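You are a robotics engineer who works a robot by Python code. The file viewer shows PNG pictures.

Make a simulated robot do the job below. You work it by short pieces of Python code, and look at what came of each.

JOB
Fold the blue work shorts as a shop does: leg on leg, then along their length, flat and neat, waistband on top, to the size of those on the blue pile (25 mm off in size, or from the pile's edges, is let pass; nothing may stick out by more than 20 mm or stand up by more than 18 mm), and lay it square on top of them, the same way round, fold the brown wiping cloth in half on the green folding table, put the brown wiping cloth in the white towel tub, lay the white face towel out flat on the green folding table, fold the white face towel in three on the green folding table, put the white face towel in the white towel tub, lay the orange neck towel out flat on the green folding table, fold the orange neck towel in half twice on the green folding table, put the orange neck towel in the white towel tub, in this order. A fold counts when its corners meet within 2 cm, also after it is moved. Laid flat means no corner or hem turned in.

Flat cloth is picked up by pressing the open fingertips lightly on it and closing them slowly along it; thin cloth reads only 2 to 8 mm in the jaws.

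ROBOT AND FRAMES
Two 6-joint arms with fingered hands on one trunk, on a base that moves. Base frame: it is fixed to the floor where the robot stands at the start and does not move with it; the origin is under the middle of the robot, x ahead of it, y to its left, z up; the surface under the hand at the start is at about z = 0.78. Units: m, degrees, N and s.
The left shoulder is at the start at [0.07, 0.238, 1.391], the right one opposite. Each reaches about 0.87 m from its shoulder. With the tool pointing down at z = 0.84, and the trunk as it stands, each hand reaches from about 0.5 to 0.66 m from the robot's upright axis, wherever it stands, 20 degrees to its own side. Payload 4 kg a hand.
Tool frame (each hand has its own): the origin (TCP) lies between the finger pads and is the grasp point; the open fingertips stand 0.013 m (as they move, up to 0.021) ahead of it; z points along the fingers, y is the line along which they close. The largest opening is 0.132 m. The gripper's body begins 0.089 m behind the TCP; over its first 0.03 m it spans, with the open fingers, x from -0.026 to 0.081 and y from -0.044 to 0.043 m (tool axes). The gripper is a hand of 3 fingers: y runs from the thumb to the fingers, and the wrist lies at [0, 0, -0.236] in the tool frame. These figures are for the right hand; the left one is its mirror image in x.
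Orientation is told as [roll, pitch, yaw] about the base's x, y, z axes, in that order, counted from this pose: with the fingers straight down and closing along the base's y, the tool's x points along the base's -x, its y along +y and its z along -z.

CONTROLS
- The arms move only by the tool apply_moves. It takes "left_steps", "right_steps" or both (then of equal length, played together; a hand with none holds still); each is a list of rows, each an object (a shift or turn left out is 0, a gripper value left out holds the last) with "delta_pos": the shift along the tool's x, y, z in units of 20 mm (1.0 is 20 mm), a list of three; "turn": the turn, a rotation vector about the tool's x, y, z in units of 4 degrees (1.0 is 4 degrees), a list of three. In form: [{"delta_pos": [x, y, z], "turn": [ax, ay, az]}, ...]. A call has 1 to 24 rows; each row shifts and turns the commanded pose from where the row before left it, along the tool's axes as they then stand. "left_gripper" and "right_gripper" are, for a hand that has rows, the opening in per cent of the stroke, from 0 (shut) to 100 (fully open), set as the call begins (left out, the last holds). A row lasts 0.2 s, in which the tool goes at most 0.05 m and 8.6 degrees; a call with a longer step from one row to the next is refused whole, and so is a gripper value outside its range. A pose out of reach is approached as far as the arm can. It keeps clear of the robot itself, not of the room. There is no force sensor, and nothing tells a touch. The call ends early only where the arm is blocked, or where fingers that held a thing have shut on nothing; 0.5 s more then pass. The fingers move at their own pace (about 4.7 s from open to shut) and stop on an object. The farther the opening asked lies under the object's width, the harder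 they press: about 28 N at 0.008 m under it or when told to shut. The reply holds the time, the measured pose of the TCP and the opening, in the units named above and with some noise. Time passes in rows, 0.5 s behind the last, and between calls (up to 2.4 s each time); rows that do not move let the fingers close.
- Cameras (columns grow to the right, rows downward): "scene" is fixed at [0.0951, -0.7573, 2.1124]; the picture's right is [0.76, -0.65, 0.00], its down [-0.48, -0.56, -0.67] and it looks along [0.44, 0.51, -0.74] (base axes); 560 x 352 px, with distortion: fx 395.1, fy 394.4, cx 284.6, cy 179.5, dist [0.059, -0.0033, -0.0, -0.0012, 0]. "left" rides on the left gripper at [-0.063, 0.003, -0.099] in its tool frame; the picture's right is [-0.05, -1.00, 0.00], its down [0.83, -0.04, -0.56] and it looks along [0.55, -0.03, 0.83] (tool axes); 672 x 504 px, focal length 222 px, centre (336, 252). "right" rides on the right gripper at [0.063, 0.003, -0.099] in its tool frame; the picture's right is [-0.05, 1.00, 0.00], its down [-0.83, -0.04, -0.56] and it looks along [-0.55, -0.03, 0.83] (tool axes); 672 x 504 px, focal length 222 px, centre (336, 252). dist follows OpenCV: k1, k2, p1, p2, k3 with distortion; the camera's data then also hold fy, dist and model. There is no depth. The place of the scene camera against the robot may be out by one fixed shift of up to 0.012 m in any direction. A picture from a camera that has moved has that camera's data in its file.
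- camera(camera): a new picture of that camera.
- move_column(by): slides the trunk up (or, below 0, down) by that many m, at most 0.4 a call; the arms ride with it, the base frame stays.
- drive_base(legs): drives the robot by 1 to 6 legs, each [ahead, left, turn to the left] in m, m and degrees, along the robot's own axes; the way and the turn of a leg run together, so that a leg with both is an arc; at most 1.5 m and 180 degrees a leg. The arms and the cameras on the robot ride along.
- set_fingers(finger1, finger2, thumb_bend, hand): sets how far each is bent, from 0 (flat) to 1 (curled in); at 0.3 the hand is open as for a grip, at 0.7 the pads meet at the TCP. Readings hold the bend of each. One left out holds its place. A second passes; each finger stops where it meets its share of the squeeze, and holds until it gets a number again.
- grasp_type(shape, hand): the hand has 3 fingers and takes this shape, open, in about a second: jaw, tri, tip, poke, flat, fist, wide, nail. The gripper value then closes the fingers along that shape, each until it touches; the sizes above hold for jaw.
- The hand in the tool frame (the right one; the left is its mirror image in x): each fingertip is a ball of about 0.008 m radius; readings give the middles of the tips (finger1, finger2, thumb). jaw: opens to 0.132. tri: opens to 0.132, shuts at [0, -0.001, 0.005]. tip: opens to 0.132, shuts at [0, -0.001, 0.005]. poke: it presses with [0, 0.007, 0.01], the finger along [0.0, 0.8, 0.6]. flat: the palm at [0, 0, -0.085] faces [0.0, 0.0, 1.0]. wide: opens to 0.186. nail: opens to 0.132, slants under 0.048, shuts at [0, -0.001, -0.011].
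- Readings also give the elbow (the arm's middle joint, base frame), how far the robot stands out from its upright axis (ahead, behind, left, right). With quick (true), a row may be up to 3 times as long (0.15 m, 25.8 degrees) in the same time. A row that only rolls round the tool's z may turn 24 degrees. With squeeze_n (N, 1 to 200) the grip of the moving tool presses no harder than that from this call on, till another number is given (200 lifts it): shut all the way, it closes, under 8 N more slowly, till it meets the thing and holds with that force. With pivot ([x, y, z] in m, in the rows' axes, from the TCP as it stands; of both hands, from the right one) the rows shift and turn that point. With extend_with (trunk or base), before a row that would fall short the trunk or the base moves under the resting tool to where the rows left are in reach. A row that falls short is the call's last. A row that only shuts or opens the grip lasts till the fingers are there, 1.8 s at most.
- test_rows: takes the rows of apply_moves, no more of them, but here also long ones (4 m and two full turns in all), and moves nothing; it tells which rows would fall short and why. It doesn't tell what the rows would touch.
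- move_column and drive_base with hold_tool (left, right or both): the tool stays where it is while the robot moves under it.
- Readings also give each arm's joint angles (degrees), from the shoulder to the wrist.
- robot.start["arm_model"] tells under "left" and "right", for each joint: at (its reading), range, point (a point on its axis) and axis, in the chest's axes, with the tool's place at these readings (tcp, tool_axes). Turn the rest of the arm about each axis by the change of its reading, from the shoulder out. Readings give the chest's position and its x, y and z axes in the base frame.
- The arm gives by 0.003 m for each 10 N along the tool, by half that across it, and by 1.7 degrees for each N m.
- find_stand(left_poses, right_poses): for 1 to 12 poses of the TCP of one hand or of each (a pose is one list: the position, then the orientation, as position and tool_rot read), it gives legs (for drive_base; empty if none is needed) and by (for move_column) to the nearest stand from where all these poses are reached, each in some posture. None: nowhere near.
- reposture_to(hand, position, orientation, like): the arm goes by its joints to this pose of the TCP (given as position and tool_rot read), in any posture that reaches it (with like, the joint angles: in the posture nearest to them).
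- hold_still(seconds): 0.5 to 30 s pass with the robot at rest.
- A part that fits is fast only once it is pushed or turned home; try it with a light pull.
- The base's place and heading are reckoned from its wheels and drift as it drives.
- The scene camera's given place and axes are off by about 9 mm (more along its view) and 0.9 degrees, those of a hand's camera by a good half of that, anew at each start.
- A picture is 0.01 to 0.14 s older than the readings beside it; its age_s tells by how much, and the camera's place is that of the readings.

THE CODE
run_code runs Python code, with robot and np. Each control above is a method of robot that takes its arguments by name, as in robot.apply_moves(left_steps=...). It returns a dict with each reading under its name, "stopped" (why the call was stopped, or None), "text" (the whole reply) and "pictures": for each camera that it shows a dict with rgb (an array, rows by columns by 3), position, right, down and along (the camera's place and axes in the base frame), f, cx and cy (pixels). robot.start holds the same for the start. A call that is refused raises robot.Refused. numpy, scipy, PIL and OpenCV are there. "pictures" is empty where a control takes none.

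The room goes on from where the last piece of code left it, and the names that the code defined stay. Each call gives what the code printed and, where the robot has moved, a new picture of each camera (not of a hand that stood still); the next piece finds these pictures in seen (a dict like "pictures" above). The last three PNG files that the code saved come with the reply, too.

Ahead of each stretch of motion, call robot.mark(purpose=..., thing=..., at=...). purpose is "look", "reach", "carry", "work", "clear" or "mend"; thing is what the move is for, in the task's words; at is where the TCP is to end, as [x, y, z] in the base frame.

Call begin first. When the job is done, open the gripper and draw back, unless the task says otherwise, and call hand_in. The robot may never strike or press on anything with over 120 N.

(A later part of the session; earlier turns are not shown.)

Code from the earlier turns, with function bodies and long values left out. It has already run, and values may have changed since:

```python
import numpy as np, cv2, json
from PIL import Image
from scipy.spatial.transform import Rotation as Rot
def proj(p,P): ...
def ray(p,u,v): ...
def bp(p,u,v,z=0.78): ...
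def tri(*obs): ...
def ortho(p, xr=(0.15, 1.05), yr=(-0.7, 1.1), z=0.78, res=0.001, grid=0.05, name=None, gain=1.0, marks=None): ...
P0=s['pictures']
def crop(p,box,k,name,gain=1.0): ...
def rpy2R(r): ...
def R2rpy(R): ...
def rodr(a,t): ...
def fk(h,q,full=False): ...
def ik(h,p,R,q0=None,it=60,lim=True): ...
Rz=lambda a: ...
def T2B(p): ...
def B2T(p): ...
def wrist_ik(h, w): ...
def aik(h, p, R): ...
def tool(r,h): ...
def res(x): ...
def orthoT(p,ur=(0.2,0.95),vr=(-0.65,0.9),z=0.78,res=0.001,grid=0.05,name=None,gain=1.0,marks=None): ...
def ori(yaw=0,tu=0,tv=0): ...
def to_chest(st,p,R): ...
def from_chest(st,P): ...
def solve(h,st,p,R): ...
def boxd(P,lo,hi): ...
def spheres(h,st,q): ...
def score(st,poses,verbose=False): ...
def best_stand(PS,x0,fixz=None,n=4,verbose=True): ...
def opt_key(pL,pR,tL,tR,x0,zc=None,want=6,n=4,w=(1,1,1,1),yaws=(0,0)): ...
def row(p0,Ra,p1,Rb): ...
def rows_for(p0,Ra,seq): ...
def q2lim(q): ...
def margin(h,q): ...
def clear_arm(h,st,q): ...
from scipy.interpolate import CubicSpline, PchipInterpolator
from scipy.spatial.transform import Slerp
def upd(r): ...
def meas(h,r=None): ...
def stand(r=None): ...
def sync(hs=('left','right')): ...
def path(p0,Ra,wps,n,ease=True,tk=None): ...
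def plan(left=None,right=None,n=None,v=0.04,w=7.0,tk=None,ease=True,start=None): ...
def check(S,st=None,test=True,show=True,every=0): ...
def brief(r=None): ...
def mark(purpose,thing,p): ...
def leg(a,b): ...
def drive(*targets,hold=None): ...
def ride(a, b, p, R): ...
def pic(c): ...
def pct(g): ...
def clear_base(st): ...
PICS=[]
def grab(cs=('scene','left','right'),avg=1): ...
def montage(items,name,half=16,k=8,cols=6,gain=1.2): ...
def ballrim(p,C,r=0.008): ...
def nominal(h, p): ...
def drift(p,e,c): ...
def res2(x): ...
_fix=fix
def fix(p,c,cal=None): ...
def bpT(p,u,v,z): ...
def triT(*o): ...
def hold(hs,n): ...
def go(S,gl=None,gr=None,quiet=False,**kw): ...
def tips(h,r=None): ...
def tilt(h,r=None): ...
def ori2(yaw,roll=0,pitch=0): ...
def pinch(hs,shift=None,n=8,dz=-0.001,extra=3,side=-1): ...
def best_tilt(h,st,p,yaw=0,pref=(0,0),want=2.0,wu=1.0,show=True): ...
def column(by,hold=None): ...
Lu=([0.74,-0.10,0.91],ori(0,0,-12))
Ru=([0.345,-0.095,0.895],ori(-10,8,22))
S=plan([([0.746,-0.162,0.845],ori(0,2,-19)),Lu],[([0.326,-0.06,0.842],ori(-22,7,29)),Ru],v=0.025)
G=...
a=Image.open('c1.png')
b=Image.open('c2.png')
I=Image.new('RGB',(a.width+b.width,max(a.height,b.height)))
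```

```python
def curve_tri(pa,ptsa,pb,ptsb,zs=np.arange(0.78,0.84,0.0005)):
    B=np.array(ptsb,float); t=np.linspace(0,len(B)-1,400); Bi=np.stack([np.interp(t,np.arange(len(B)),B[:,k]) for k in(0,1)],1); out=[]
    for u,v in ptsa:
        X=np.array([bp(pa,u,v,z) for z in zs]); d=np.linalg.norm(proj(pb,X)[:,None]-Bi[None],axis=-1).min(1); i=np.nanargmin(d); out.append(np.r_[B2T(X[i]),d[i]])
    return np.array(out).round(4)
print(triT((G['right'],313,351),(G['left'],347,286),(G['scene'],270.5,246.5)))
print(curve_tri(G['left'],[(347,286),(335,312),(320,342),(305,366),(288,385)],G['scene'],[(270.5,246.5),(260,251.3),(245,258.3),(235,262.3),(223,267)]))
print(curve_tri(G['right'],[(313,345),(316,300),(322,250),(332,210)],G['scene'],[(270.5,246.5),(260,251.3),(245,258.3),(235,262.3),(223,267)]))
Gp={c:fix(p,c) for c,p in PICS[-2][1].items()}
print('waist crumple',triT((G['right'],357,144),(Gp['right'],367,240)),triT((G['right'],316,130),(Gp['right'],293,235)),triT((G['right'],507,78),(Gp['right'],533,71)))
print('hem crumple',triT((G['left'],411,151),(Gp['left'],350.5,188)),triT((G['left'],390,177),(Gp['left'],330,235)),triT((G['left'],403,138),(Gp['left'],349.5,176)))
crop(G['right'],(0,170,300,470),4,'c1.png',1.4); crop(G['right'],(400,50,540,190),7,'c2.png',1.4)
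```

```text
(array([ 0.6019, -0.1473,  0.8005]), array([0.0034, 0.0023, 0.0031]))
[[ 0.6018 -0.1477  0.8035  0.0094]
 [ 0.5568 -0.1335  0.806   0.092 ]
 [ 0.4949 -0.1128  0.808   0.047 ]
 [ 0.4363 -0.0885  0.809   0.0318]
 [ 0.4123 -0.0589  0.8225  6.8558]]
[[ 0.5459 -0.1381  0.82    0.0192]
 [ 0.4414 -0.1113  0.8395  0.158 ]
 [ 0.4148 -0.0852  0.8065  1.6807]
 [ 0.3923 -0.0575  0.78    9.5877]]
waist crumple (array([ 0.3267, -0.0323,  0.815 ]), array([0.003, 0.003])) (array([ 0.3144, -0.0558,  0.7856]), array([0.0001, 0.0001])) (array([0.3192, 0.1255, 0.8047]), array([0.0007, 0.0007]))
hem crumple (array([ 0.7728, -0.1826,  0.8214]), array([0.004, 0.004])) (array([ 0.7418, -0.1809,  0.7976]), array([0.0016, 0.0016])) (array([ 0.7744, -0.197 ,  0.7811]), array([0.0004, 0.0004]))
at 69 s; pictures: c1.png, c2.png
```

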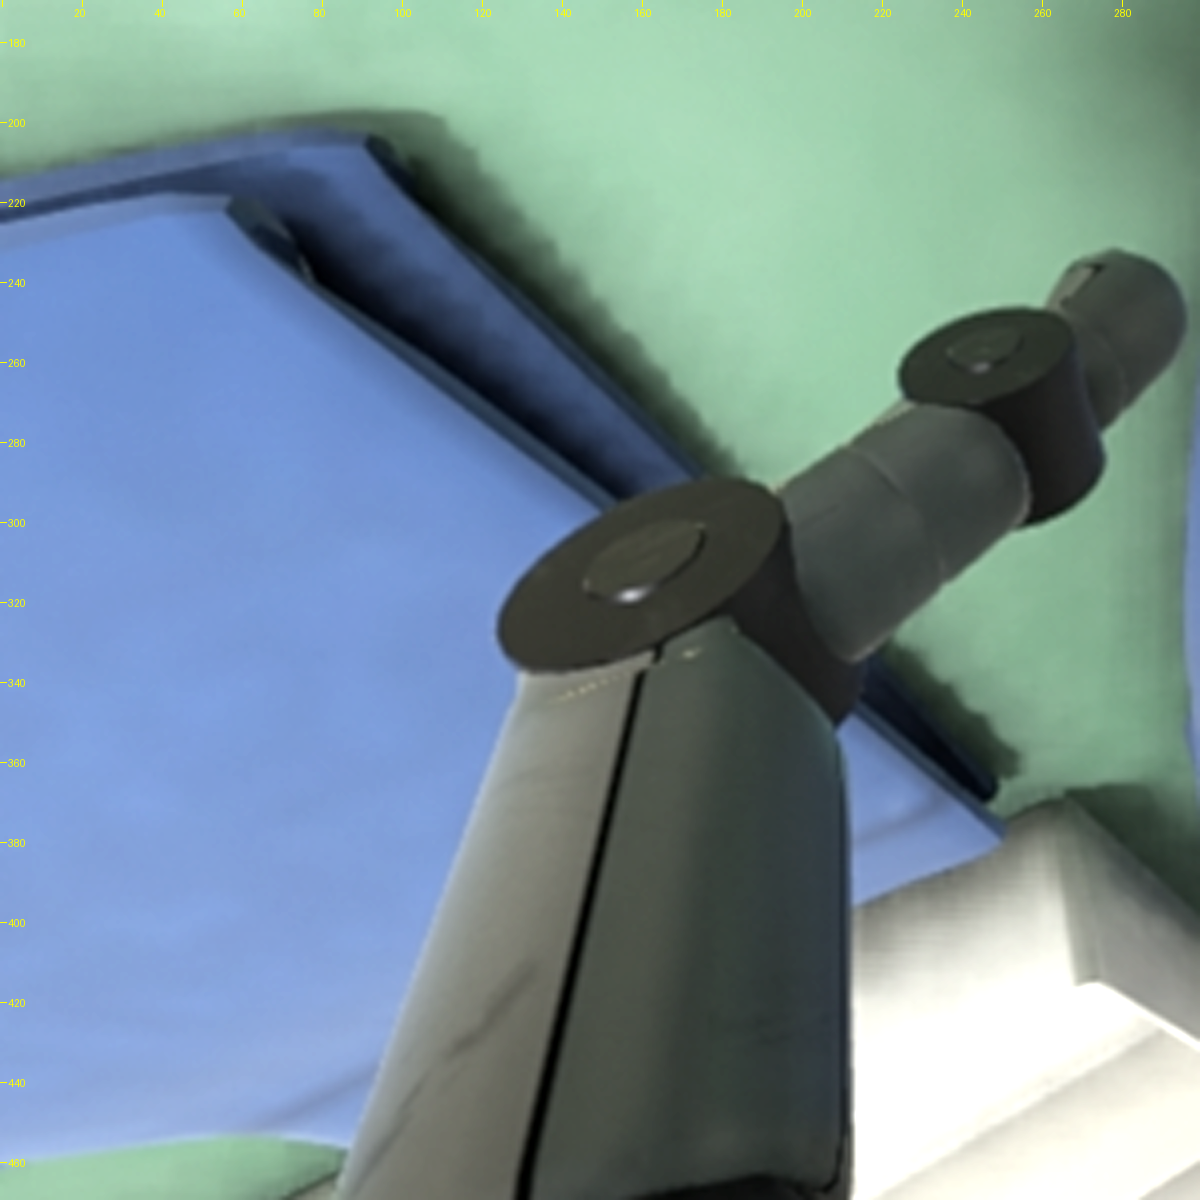

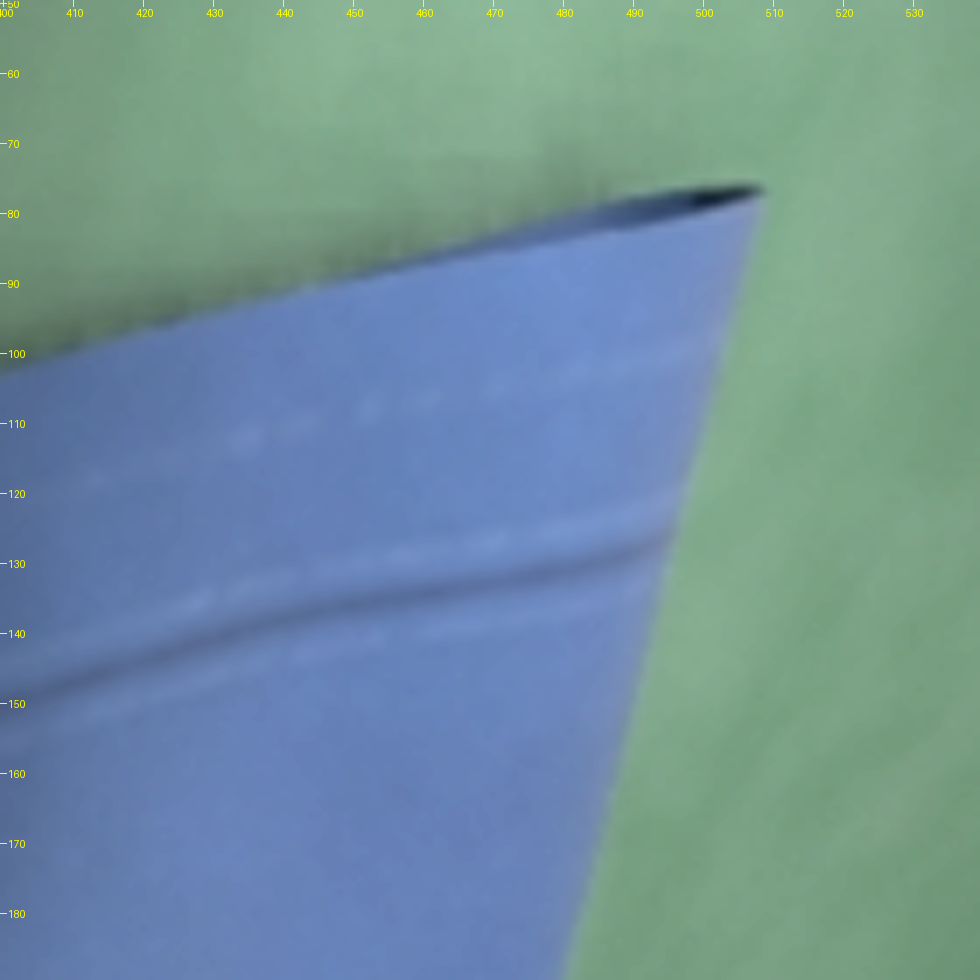

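```python
fl0=_fix(P0['left'],'left')
for uv in((562,313),(556,338),(383,350),(642,308),(262,307),(672,300)): print(uv,bpT(fl0,*uv,0).round(2))
orthoT(G['scene'],(0.22,0.66),(-0.62,-0.15),z=0.808,res=0.0005,name='o1.png',gain=1.2)
orthoT(G['right'],(0.22,0.66),(-0.62,-0.15),z=0.808,res=0.0005,name='o2.png',gain=1.2)
orthoT(_fix(P0['right'],'right'),(0.22,0.66),(-0.62,-0.15),z=0.808,res=0.0005,name='o3.png',gain=1.2)
print('pile near-left top',triT((G['right'],58,220),(G['scene'],229.5,312.5)))
```

```text
(562, 313) [-0.84 -1.27  0.  ]
(556, 338) [-1.14 -1.37  0.  ]
(383, 350) [-1.19  0.01  0.  ]
(642, 308) [-0.83 -1.82  0.  ]
(262, 307) [-0.6   0.89  0.  ]
(672, 300) [-0.76 -1.97  0.  ]
pile near-left top (array([ 0.3127, -0.2284,  0.8088]), array([0.0021, 0.0021]))
at 69 s; pictures: o1.png, o2.png, o3.png
```

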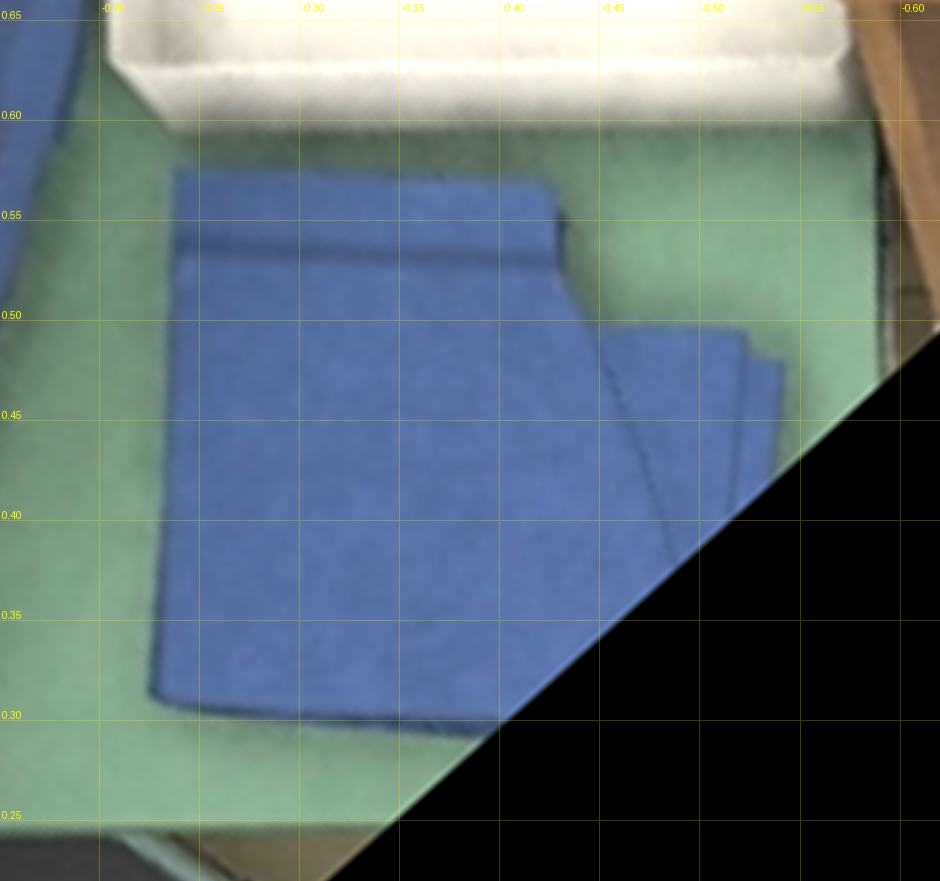

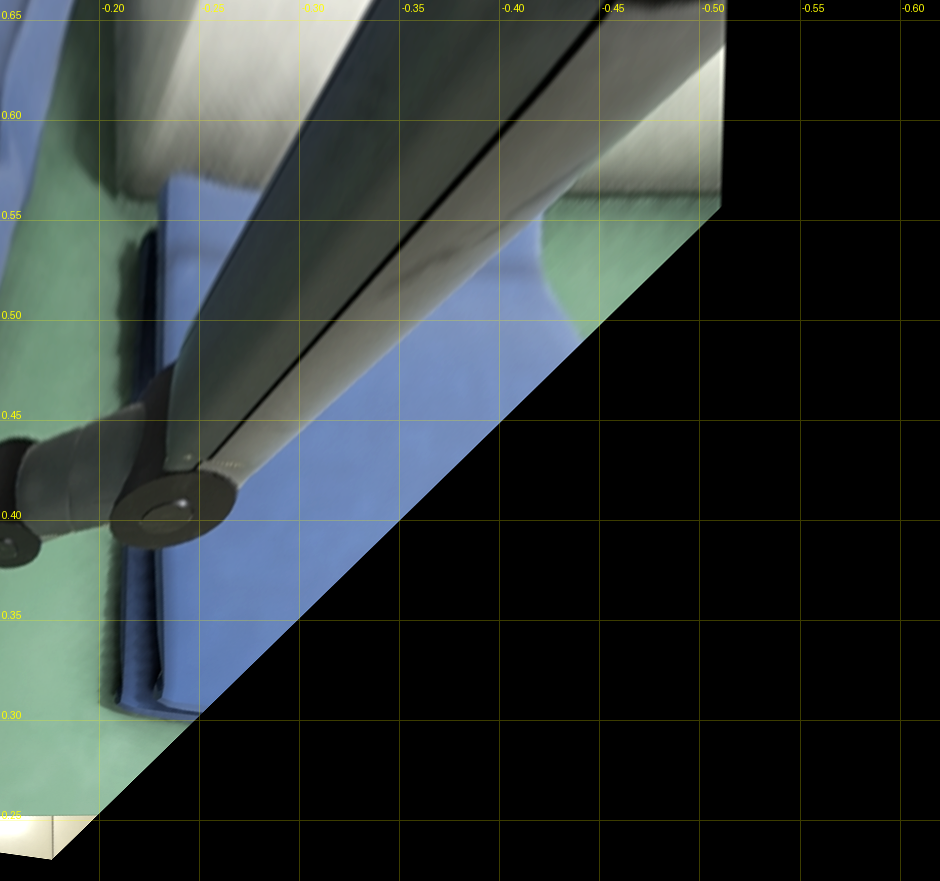

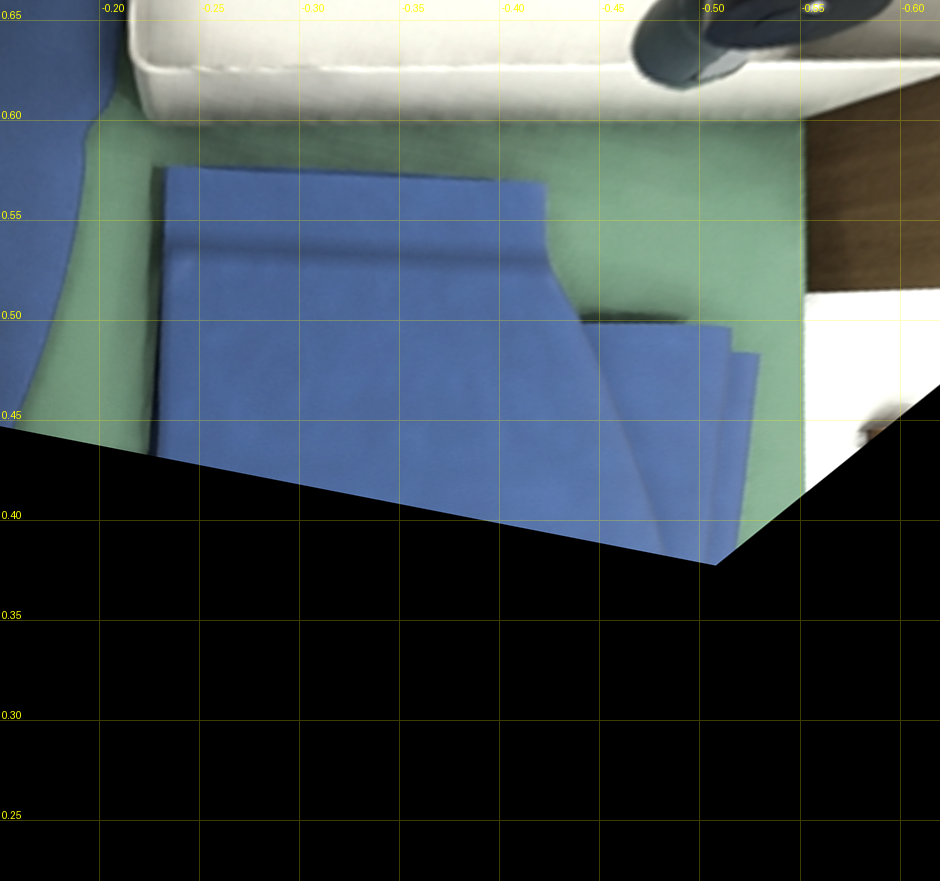

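```python
def spheres(h,st,q):
    p,R,pts,axs=fk(h,q,True); S=[];w=pts[4]; sg=1 if h=='right' else -1
    for t in(0,.33,.66,1): S.append((pts[1]*(1-t)+pts[2]*t,0.07 if t in(0,1) else 0.055))
    for t in(.33,.66): S.append((pts[2]*(1-t)+w*t,0.055))
    S.append((w,0.06)); S.append((p-0.17*R[:,2],0.045)); S.append((p-0.105*R[:,2],0.042)); S.append((p+R@[sg*0.063,0,-0.105],0.022)); S.append((p-0.055*R[:,2],0.036))
    return from_chest(st,np.array([a for a,b in S])),np.array([b for a,b in S])
def lean(yaw,roll=0,tu=0,tv=0):
    """roll>0: thumb side lower. tu, tv: further tip of the fingers toward +u, +v"""
    return Rot.from_rotvec(np.radians([tv,-tu,0])).as_matrix()@ori2(yaw,roll,0)
for ptl in(0,6,12):
    P={'left':([0.34,0.12,0.80],ori2(-130,10,ptl)),'right':([0.334,-0.033,0.80],ori2(-48,10,ptl))}
    print('pitch',ptl,[np.degrees(np.arcsin(P[h][1][:2,2])).round(0) for h in P])
    for zc in(1.336,1.27): best_stand([P],[-0.25,0.04,0,1.3],fixz=zc,n=1)
```

```text
pitch 0 [array([ 8., -6.]), array([7., 7.])]
stand [-0.303  0.059 -1.402  1.336] margin 5.3
  left [ 48. -13.  25.  -4. -65. -29.] {}
  right [ 48. -13.  25.  -3. -65. -34.] {}
  arm-arm 0.038
  base {'col': 0.565, 'wall': 0.527, 'rightleg': 1}
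stand [-0.333  0.06  -1.402  1.27 ] margin 6.4
  left [ 54. -13.  27.  -3. -72. -28.] {}
  right [ 54. -13.  27.  -2. -73. -33.] {}
  arm-arm 0.038
  base {'col': 0.595, 'wall': 0.526, 'rightleg': 1}
pitch 6 [array([  4., -11.]), array([11.,  2.])]
stand [ -0.293   0.17  -10.194   1.336] margin 5.4
  left [ 48. -12.  25.   1. -66. -21.] {}
  right [ 48. -12.  25.  -6. -62. -41.] {}
  arm-arm 0.042
  base {'col': 0.535, 'wall': 0.389, 'rightleg': 1}
stand [ -0.323   0.176 -10.194   1.27 ] margin 6.5
  left [ 53. -12.  27.   2. -74. -21.] {}
  right [ 53. -12.  27.  -5. -70. -42.] {}
  arm-arm 0.042
  base {'col': 0.565, 'wall': 0.384, 'rightleg': 1}
pitch 12 [array([ -0., -16.]), array([15., -2.])]
stand [ -0.27    0.273 -18.422   1.336] margin 5.6
  left [ 47. -12.  25.   6. -66. -15.] {}
  right [ 47. -12.  25.  -9. -58. -49.] {}
  arm-arm 0.05
  base {'col': 0.492, 'wall': 0.268, 'rightleg': 1}
stand [ -0.299   0.283 -18.436   1.27 ] margin 6.8
  left [ 53. -12.  28.   7. -74. -14.] {}
  right [ 53. -12.  28.  -8. -66. -50.] {}
  arm-arm 0.05
  base {'col': 0.522, 'wall': 0.258, 'rightleg': 1}
at 69 s; pictures: none, as the robot has not moved
```

```python
brief()
def pair(u,vc,z,tu,sep=0.155,inw=14,yl=-105,yr=-75,rot=0):
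    M=Rz(rot); c=np.array([u,vc,z])
    return {'left':(c+M@[0,sep/2,0],M@ori(yl,tu,-inw)),'right':(c+M@[0,-sep/2,0],M@ori(yr,tu,inw))}
vc=-0.33
for bu in(-0.28,-0.2,-0.12,-0.05):
    print('base u',bu)
    for u,z,tus in((0.42,1.32,(30,45)),(0.53,1.27,(40,55)),(0.42,1.18,(20,40)),(0.30,1.08,(10,30)),(0.43,1.02,(0,15)),(0.52,0.92,(-10,10)),(0.555,0.835,(-12,5))):
        print('  ',u,z,[(tu,[round(float(score([bu,vc,0,zc],pair(u,vc,z,tu))),0) for zc in(1.28,1.38,1.48)]) for tu in tus])
```

```text
left at [ 0.7396 -0.0993  0.9088] off cmd mm [-0.4  0.7 -1.2] gap 0.032 bend [0.6, 0.61, 0.6] q [36.1, -15.1, 0.0, 65.5, -3.3, -94.5, 130.7]
right at [ 0.3444 -0.096   0.893 ] off cmd mm [-0.6 -1.  -2. ] gap 0.0333 bend [0.6, 0.6, 0.6] q [-18.4, -2.2, 0.0, 130.0, 22.9, -115.1, -104.9]
stand [  0.183   0.177 -33.      1.336] clock 68.6 stopped None
base u -0.28
   0.42 1.32 [(30, [2.0, 5.0, 4.0]), (45, [6.0, 1.0, -3.0])]
   0.53 1.27 [(40, [11.0, 11.0, 9.0]), (55, [9.0, 6.0, 4.0])]
   0.42 1.18 [(20, [4.0, 7.0, 5.0]), (40, [1.0, -2.0, -3.0])]
   0.3 1.08 [(10, [-12.0, -4.0, -4.0]), (30, [-14.0, -16.0, -11.0])]
   0.43 1.02 [(0, [-45.0, -46.0, -49.0]), (15, [8.0, 8.0, 3.0])]
   0.52 0.92 [(-10, [-59.0, -61.0, -65.0]), (10, [-51.0, -54.0, -57.0])]
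   0.555 0.835 [(-12, [-65.0, -68.0, -72.0]), (5, [-58.0, -62.0, -66.0])]
base u -0.2
   0.42 1.32 [(30, [-14.0, -8.0, -6.0]), (45, [-5.0, -10.0, -16.0])]
   0.53 1.27 [(40, [8.0, 4.0, 1.0]), (55, [2.0, -3.0, -5.0])]
   0.42 1.18 [(20, [-11.0, -1.0, -4.0]), (40, [-9.0, -14.0, -14.0])]
   0.3 1.08 [(10, [-21.0, -16.0, -13.0]), (30, [-36.0, -31.0, -21.0])]
   0.43 1.02 [(0, [-1.0, 6.0, 7.0]), (15, [1.0, -1.0, 0.0])]
   0.52 0.92 [(-10, [-51.0, -54.0, -58.0]), (10, [6.0, -46.0, -50.0])]
   0.555 0.835 [(-12, [-57.0, -61.0, -65.0]), (5, [-51.0, -54.0, -59.0])]
base u -0.12
   0.42 1.32 [(30, [-27.0, -18.0, -20.0]), (45, [-15.0, -30.0, -41.0])]
   0.53 1.27 [(40, [-1.0, -5.0, -9.0]), (55, [-8.0, -15.0, -18.0])]
   0.42 1.18 [(20, [-22.0, -13.0, -16.0]), (40, [-27.0, -34.0, -28.0])]
   0.3 1.08 [(10, [-35.0, -33.0, -24.0]), (30, [-54.0, -52.0, -39.0])]
   0.43 1.02 [(0, [-14.0, -3.0, -2.0]), (15, [-10.0, -11.0, -7.0])]
   0.52 0.92 [(-10, [5.0, -46.0, -50.0]), (10, [3.0, 4.0, 4.0])]
   0.555 0.835 [(-12, [-50.0, -54.0, -59.0]), (5, [6.0, -47.0, -53.0])]
base u -0.05
   0.42 1.32 [(30, [-37.0, -32.0, -49.0]), (45, [-37.0, -52.0, -54.0])]
   0.53 1.27 [(40, [-11.0, -17.0, -23.0]), (55, [-23.0, -35.0, -33.0])]
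   0.42 1.18 [(20, [-27.0, -32.0, -30.0]), (40, [-52.0, -53.0, -56.0])]
   0.3 1.08 [(10, [-54.0, -53.0, -43.0]), (30, [-61.0, -58.0, -52.0])]
   0.43 1.02 [(0, [-21.0, -12.0, -8.0]), (15, [-25.0, -20.0, -13.0])]
   0.52 0.92 [(-10, [-2.0, 5.0, -44.0]), (10, [-5.0, -4.0, -1.0])]
   0.555 0.835 [(-12, [6.0, -48.0, -53.0]), (5, [2.0, 4.0, -47.0])]
at 69 s; pictures: none, as the robot has not moved
```

```python
mark('reach','blue work shorts (waistband)',[0.335,0.045,0.87])
S3=np.array([-0.29,0.056,-1.5,1.336])
drive(S3)
Lp=([0.345,0.125,0.875],ori2(-130,10,0)); Rp=([0.338,-0.042,0.875],ori2(-48,10,0))
Lm=([0.34,0.15,0.90],ori(-55,4,-12)); Rm=([0.20,-0.115,0.90],ori(-15,8,16))
S=plan([Lm,Lp],[Rm,Rp],v=0.04,w=8.2,tk=[0,0.55,1]); ok=check(S,every=5)
```

```text
legs [[-0.421, -0.259, 31.5]] took 3.5
left at [0.3376 0.1017 0.9094] off cmd mm [0. 0. 0.] gap 0.032 bend [0.6, 0.61, 0.6] q [36.1, -15.1, 0.0, 65.4, -3.3, -94.6, 130.8]
right at [-0.0048 -0.0955  0.8929] off cmd mm [0. 0. 0.] gap 0.0333 bend [0.6, 0.6, 0.6] q [-18.4, -2.3, 0.0, 130.0, 22.9, -115.1, -104.9]
stand [-0.282  0.057 -2.6    1.336] clock 72.1 stopped None
0 left [0.338 0.104 0.909] [ 37. -15.  64.  -3. -94. 128.]
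0 right [ 0.001 -0.097  0.893] [ -17.   -2.  129.   23. -115. -104.]
5 left [0.338 0.123 0.909] [ 36. -12.  66.   0. -95. 107.]
5 right [ 0.053 -0.107  0.897] [  -9.   -0.  123.   23. -114.  -94.]
10 left [0.339 0.144 0.905] [ 36.  -9.  65.   4. -96.  73.]
10 right [ 0.132 -0.114  0.9  ] [   2.   -2.  113.   19. -110.  -83.]
15 left [0.34  0.15  0.899] [ 37.  -8.  63.   4. -95.  35.]
15 right [ 0.216 -0.114  0.9  ] [  13.   -5.   99.   10. -104.  -70.]
20 left [0.343 0.142 0.888] [ 37. -11.  61.  -1. -92.  -1.]
20 right [ 0.285 -0.085  0.89 ] [ 25. -11.  80.  -0. -97. -54.]
25 left [0.345 0.129 0.877] [ 36. -13.  60.  -5. -89. -25.]
25 right [ 0.329 -0.05   0.878] [ 35. -15.  61.  -5. -89. -40.]
27 left [0.345 0.125 0.875] [ 36. -13.  60.  -6. -88. -31.]
27 right [ 0.338 -0.042  0.875] [ 38. -15.  56.  -6. -87. -36.]
rows 28 tight: {'left j2': (0.308, 0), 'right j2': (-0.424, 24), 'right j5': (-0.024, 0), 'right chest': (0.05, 0)}
right hand would fall short: row 12, 13, 14 (row 12: the arm would meet the robot's body; short by 0.018 m and 3.0 degrees; another posture of the arm reaches the last pose; with extend_with the robot looks for a place from which the rows are in reach)
at 72 s; pictures: scene, right, left
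```

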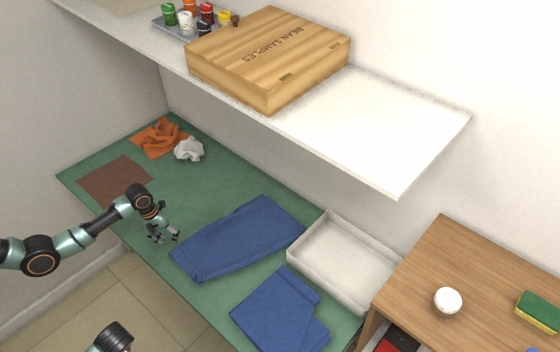

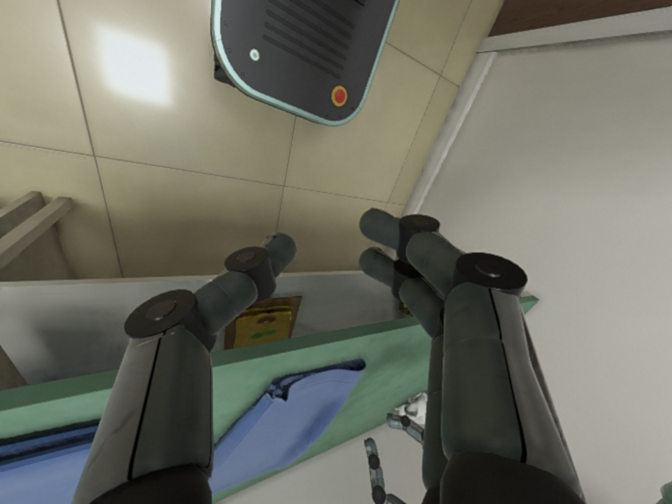

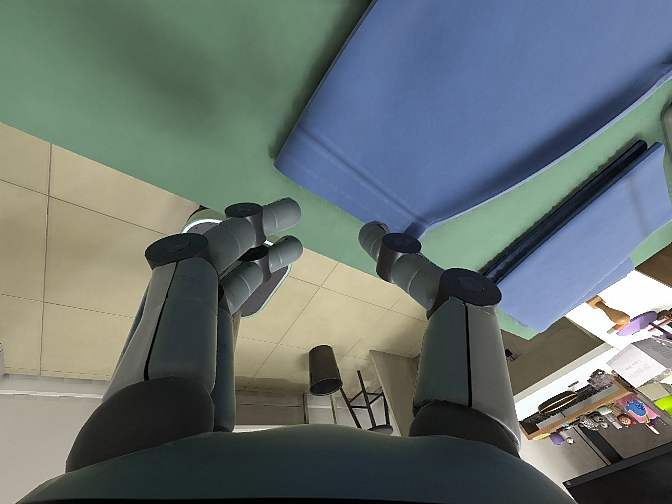

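```python
G=grab(avg=5)
crop(G['right'],(240,340,390,430),9,'c1.png',1.8)
orthoT(G['scene'],(0.22,0.85),(-0.3,0.25),z=0.79,res=0.0006,name='o1.png',gain=1.3)
orthoT(G['left'],(0.22,0.65),(-0.3,0.25),z=0.79,res=0.0005,name='o2.png',gain=1.2)
print(triT((G['left'],275.5,164),(G['right'],365,361),(G['scene'],168,252.5)))
```

```text
(array([0.3292, 0.133 , 0.7908]), array([0.0039, 0.0014, 0.0052]))
at 72 s; pictures: c1.png, o1.png, o2.png
```

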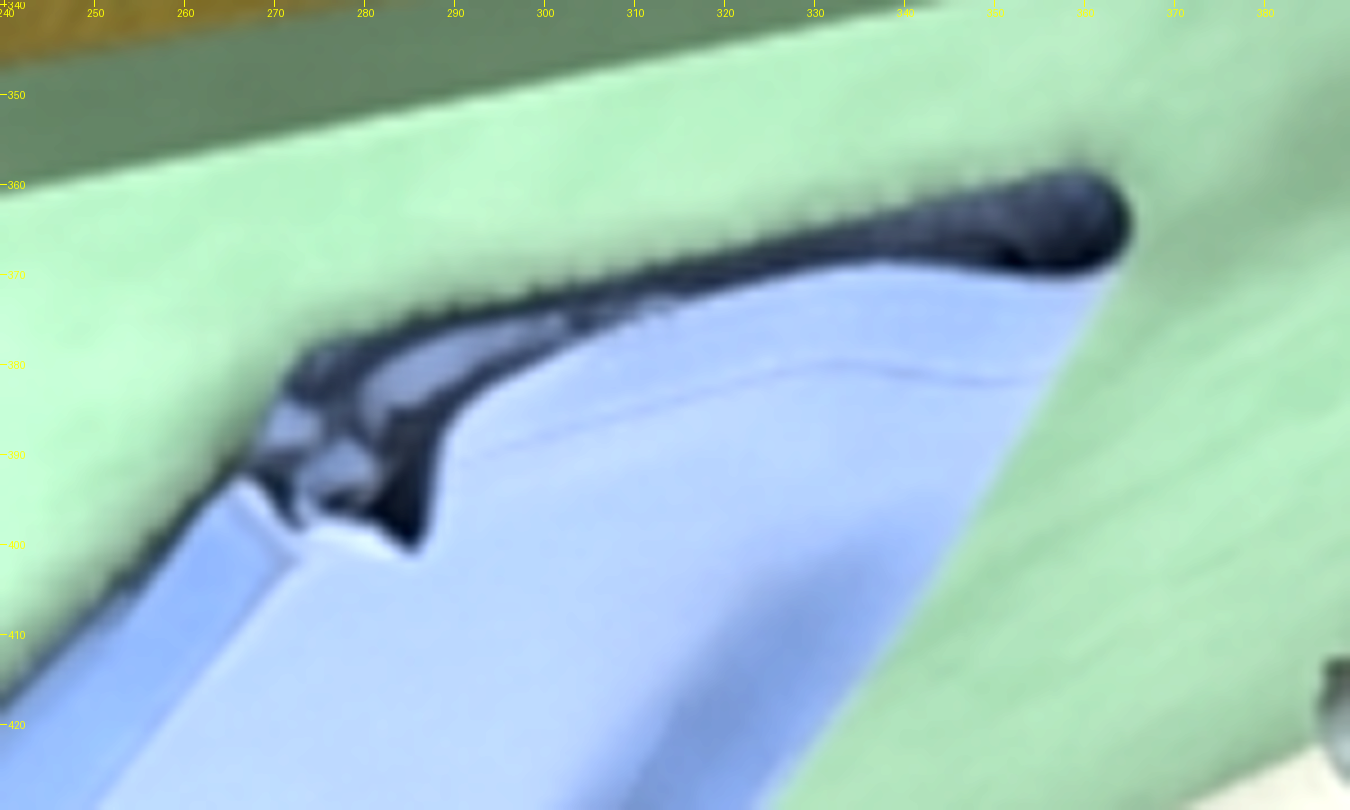

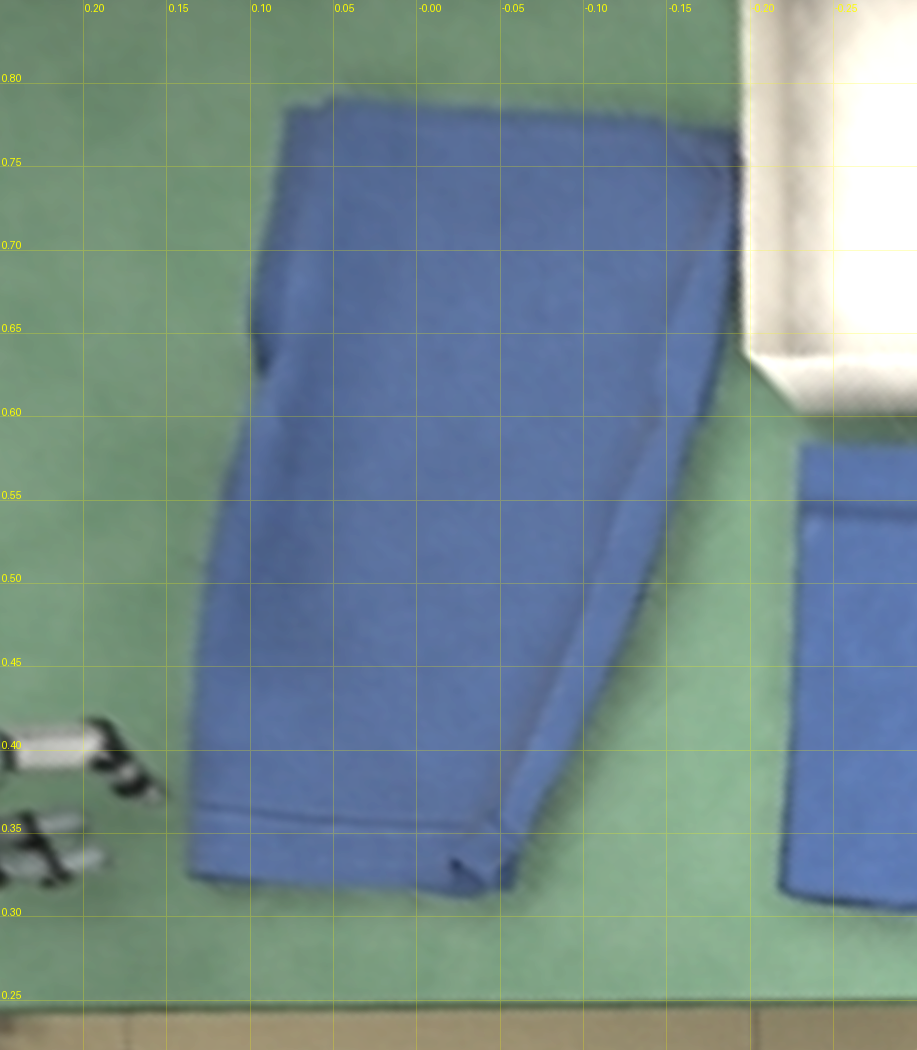

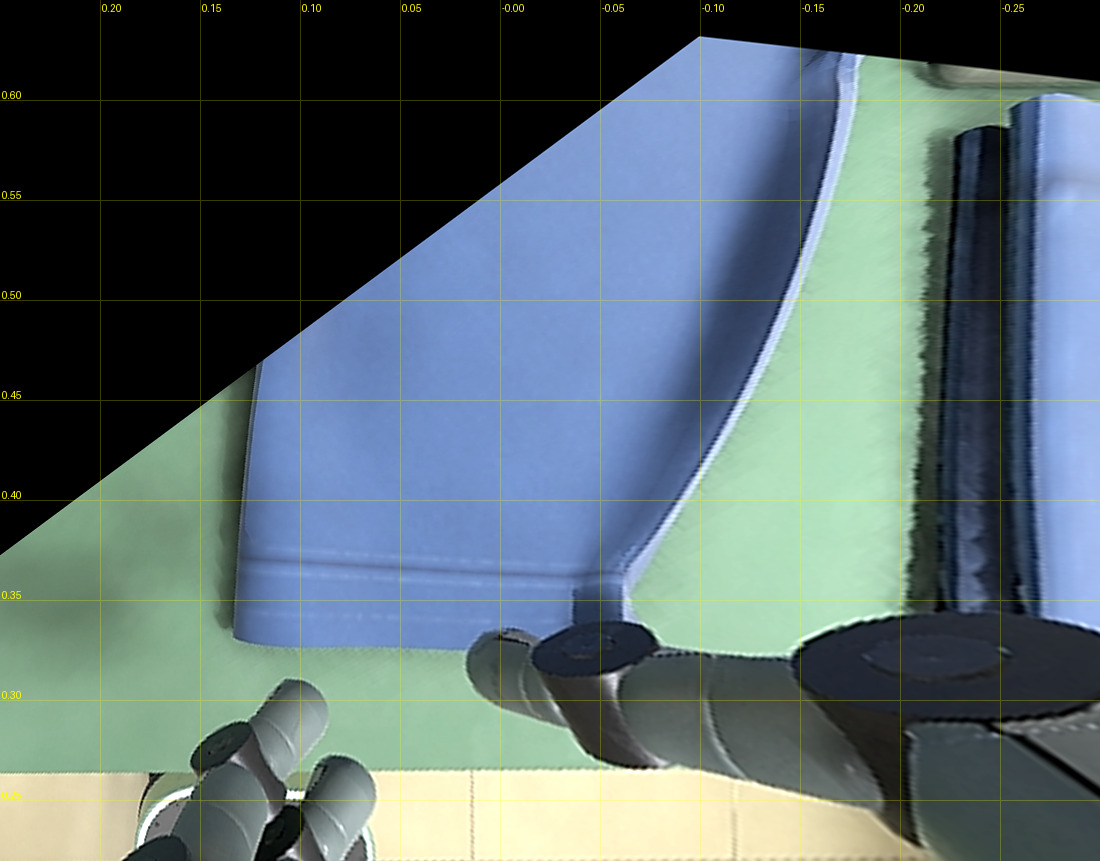

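```python
DRIFT=np.array([-0.009,0.005,0.0])
def path(p0,Ra,wps,n,ease=True,tk=None):
    P=np.array([p0]+[np.asarray(w[0],float) for w in wps]); Rs=Rot.from_matrix([Ra]+[w[1] for w in wps])
    if tk is None:
        d=np.linalg.norm(np.diff(P,axis=0),axis=1)+0.15*(Rs[:-1].inv()*Rs[1:]).magnitude()+1e-6; tk=np.r_[0,np.cumsum(d)]/d.sum()
    t=np.arange(1,n+1)/n; e=0.65 if ease is True else float(ease)
    t=(1-e)*t+e*(1-np.cos(np.pi*t))/2
    t=np.clip(t,0,1); tk=np.array(tk,float); tk[-1]=1
    pp=PchipInterpolator(tk,P)(t); RR_=Slerp(tk,Rs)(t).as_matrix()
    return list(zip(pp,RR_))
Lp=([0.349,0.116,0.852],ori2(-130,10,0)); Rp=([0.341,-0.042,0.858],ori2(-48,10,0))
Lm=([0.345,0.15,0.895],ori(-72,4,-12)); Rm=([0.225,-0.125,0.885],ori(-25,6,16))
S=plan([Lm,Lp],[Rm,Rp],v=0.04,w=8.2,tk=[0,0.55,1],ease=0.4); ok=check(S)
if ok:
    go(S,gl=pct(0.052),gr=pct(0.056))
    G=grab(('left','right'),avg=3)
```

```text
rows 28 tight: {'left j2': (0.514, 0), 'right j2': (0.541, 27), 'right j5': (0.181, 0), 'arms': (0.043, 27)}
every row is in reach
left at [0.3501 0.1154 0.8523] off cmd mm [ 1.1 -0.6  0.3] gap 0.0518 bend [0.54, 0.54, 0.54] q [36.8, -14.0, 0.0, 54.5, -6.5, -83.3, -29.5]
right at [ 0.3414 -0.041   0.8583] off cmd mm [0.4 1.  0.3] gap 0.056 bend [0.53, 0.53, 0.53] q [37.7, -15.1, 0.0, 53.7, -6.1, -84.2, -35.8]
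stand [-0.281  0.058 -2.6    1.336] clock 79.4 stopped None
at 79 s; pictures: scene, right, left
```

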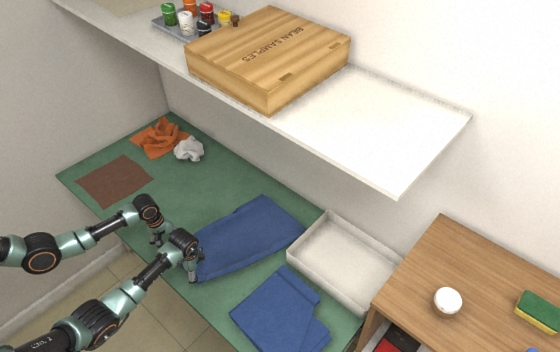

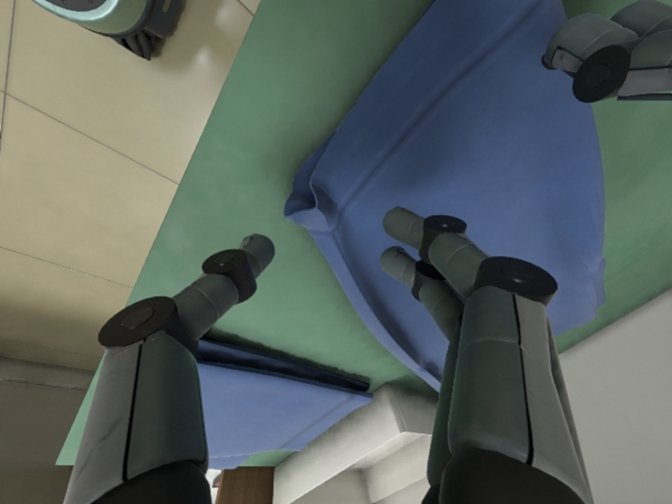

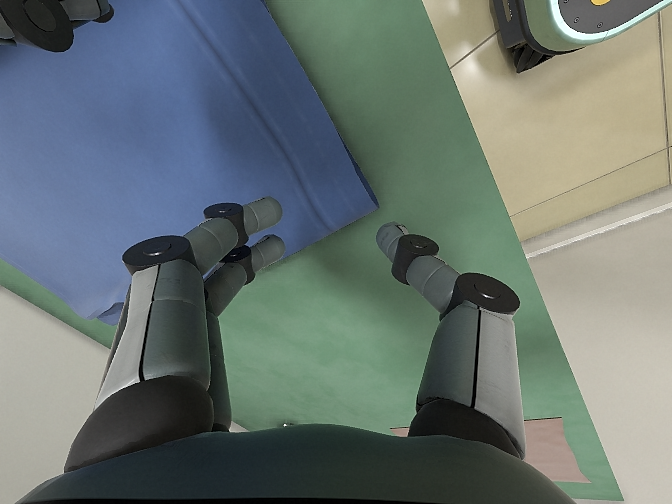

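```python
crop(G['right'],(240,120,420,290),6,'c1.png',1.7); crop(G['left'],(240,120,420,290),6,'c2.png',1.5)
print('R lower corner',bpT(G['right'],284.5,214,0.7845),'L corner',bpT(G['left'],379,206,0.792), bpT(G['left'],379,206,0.785))
print(tips('left'),tips('right'))
orthoT(G['right'],(0.28,0.45),(-0.12,0.16),z=0.79,res=0.00025,grid=0.02,name='o1.png',gain=1.6)
```

```text
R lower corner [ 0.32701138 -0.06379858  0.7845    ] L corner [0.33227207 0.13451341 0.792     ] [0.33374596 0.13686847 0.785     ]
[[0.369  0.0847 0.8537]
 [0.3844 0.1031 0.8526]
 [0.3237 0.1371 0.8424]] [[ 0.3604 -0.0075  0.8587]
 [ 0.3763 -0.0262  0.86  ]
 [ 0.3147 -0.0645  0.8479]]
at 79 s; pictures: c1.png, c2.png, o1.png
```

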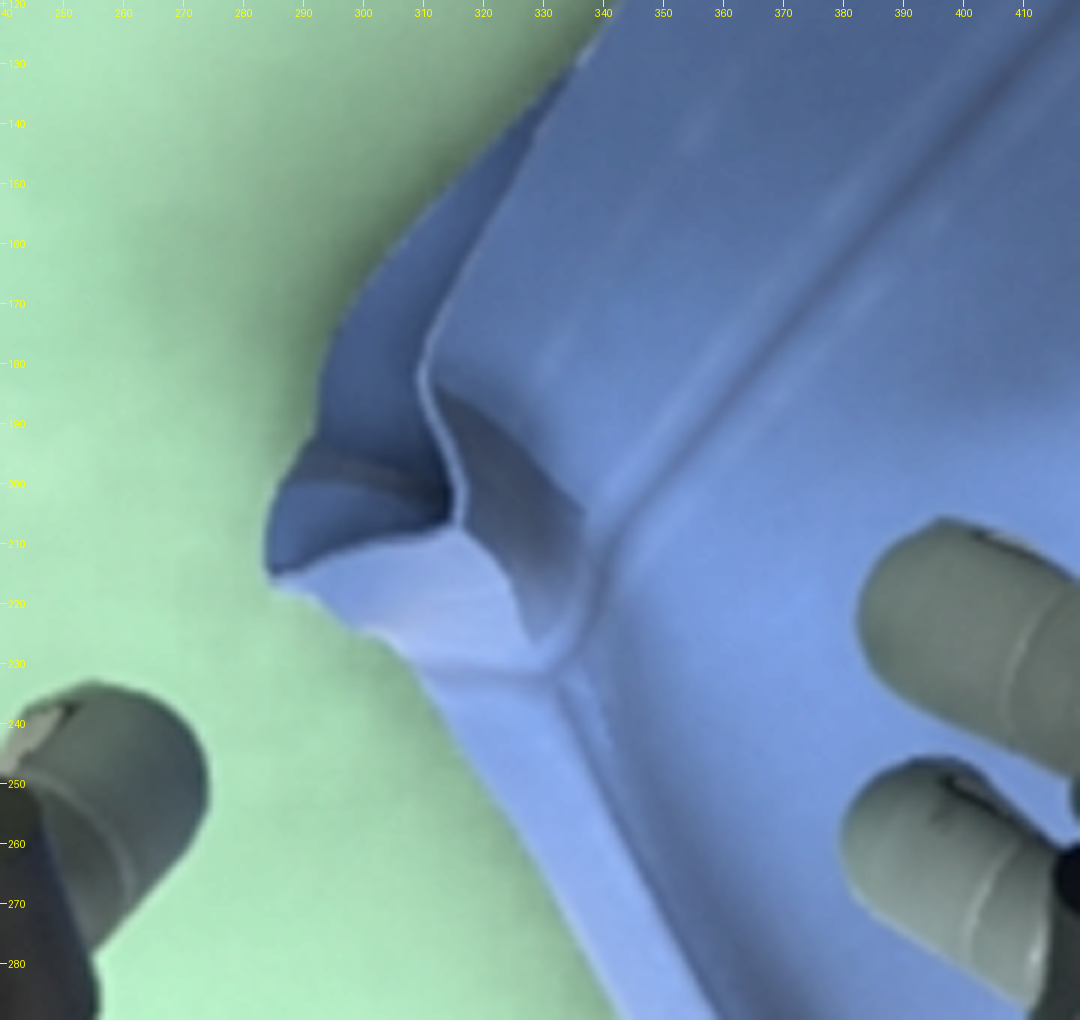

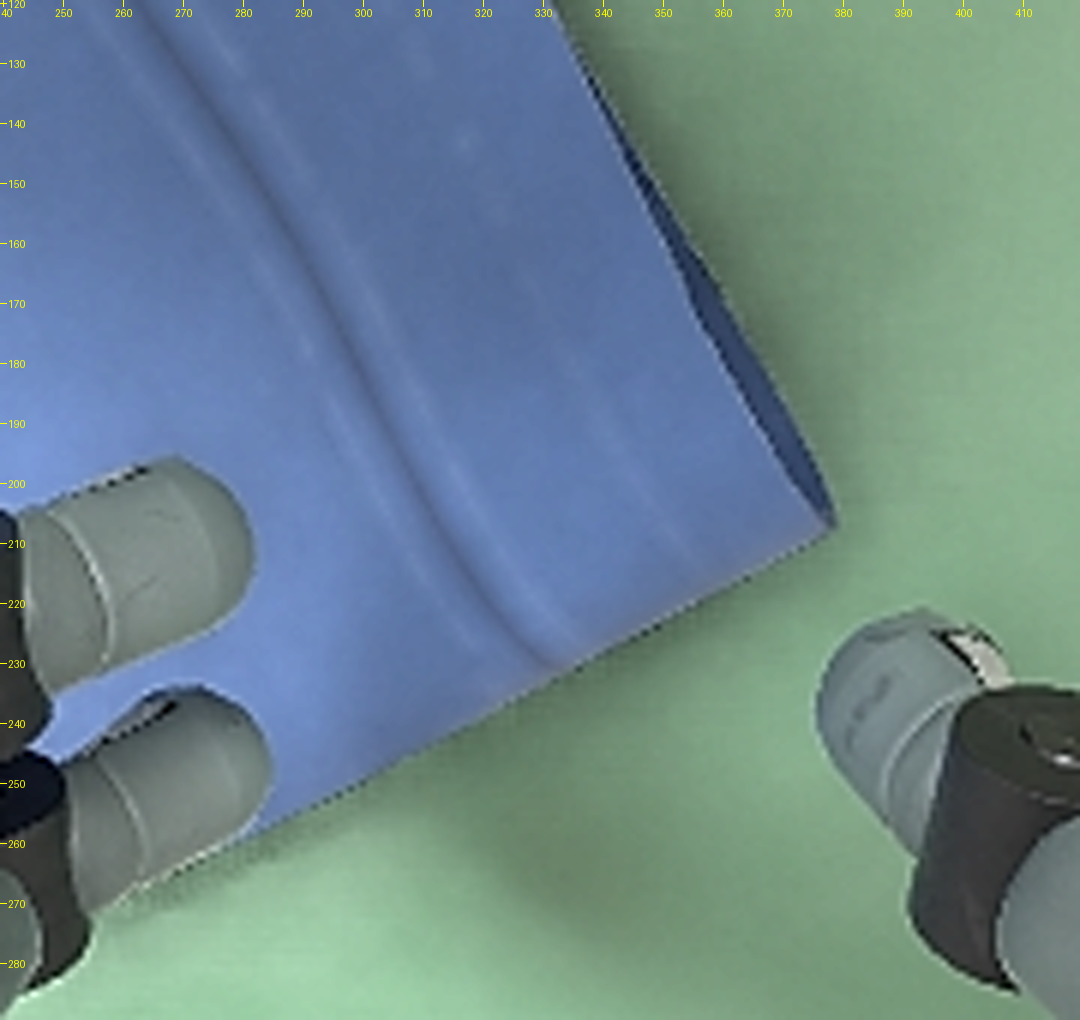

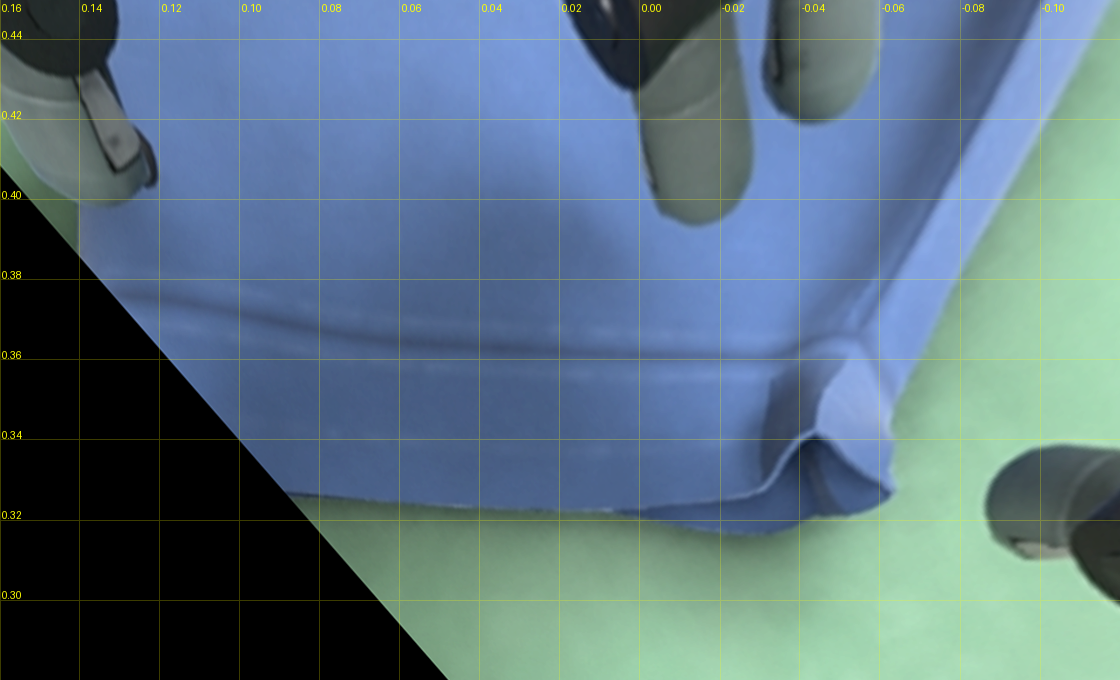

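```python
def pin_pose(pin,yaw,g,dz,maxroll=15,pitch=0):
    """two fingers centred on pin (ball centres); thumb centre dz lower"""
    D=g+0.017; roll=min(maxroll,np.degrees(np.arcsin(min(1,(dz+0.0014)/D))))
    R=ori2(yaw,roll,pitch); return np.asarray(pin,float)-R@[0,g/2+0.0075,0.005],R
def ydir(yaw): return Rz(yaw)@[0,1,0]
g0=0.046
pinL=np.array([0.329,0.144,0])+ydir(-125)*(g0+0.017); pinL[2]=0.7968
pinR=np.array([0.324,-0.0715,0])+ydir(-55)*(g0+0.017); pinR[2]=0.7962
Lg=pin_pose(pinL,-125,g0,0.0072); Rg=pin_pose(pinR,-55,g0,0.0072); print(pinL,pinR,Lg[0],Rg[0])
up=np.array([0,0,0.022])
S=plan([(Lg[0]+up+[-0.002,0.002,0],Lg[1]),Lg],[(Rg[0]+up+[-0.002,-0.002,0],Rg[1]),Rg],v=0.012)
if check(S):
    for h in S: S[h].append(S[h][-1])
    go(S,gl=pct(g0),gr=pct(g0)); print(tips('left'),tips('right'))
    G=grab(('left','right'),avg=3); crop(G['right'],(220,140,420,310),6,'c1.png',1.7); crop(G['left'],(240,140,440,310),6,'c2.png',1.5)
```

```text
[0.38060658 0.10786468 0.7968    ] [ 0.37560658 -0.03536468  0.7962    ] [0.35529721 0.12558649 0.7975897 ] [ 0.35029721 -0.05308649  0.7969897 ]
rows 8 tight: {'left j2': (1.65, 0), 'right j2': (0.698, 0), 'arms': (0.046, 0), 'right j3': (7.743, 7)}
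every row is in reach
left at [0.3564 0.1257 0.7998] off cmd mm [1.1 0.1 2.2] gap 0.0448 bend [0.56, 0.56, 0.57] q [43.4, -11.9, 0.0, 34.1, -5.7, -70.8, -23.1]
right at [ 0.3514 -0.0528  0.7987] off cmd mm [1.1 0.3 1.7] gap 0.0461 bend [0.56, 0.56, 0.56] q [47.7, -12.8, 0.0, 25.8, -5.4, -67.3, -26.8]
stand [-0.282  0.058 -2.6    1.336] clock 81.4 stopped None
[[0.375  0.0979 0.7988]
 [0.3893 0.1183 0.7993]
 [0.3314 0.1431 0.7914]] [[ 0.3699 -0.0251  0.7971]
 [ 0.3836 -0.0447  0.798 ]
 [ 0.3261 -0.071   0.7903]]
at 81 s; pictures: scene, right, left, c1.png, c2.png
```

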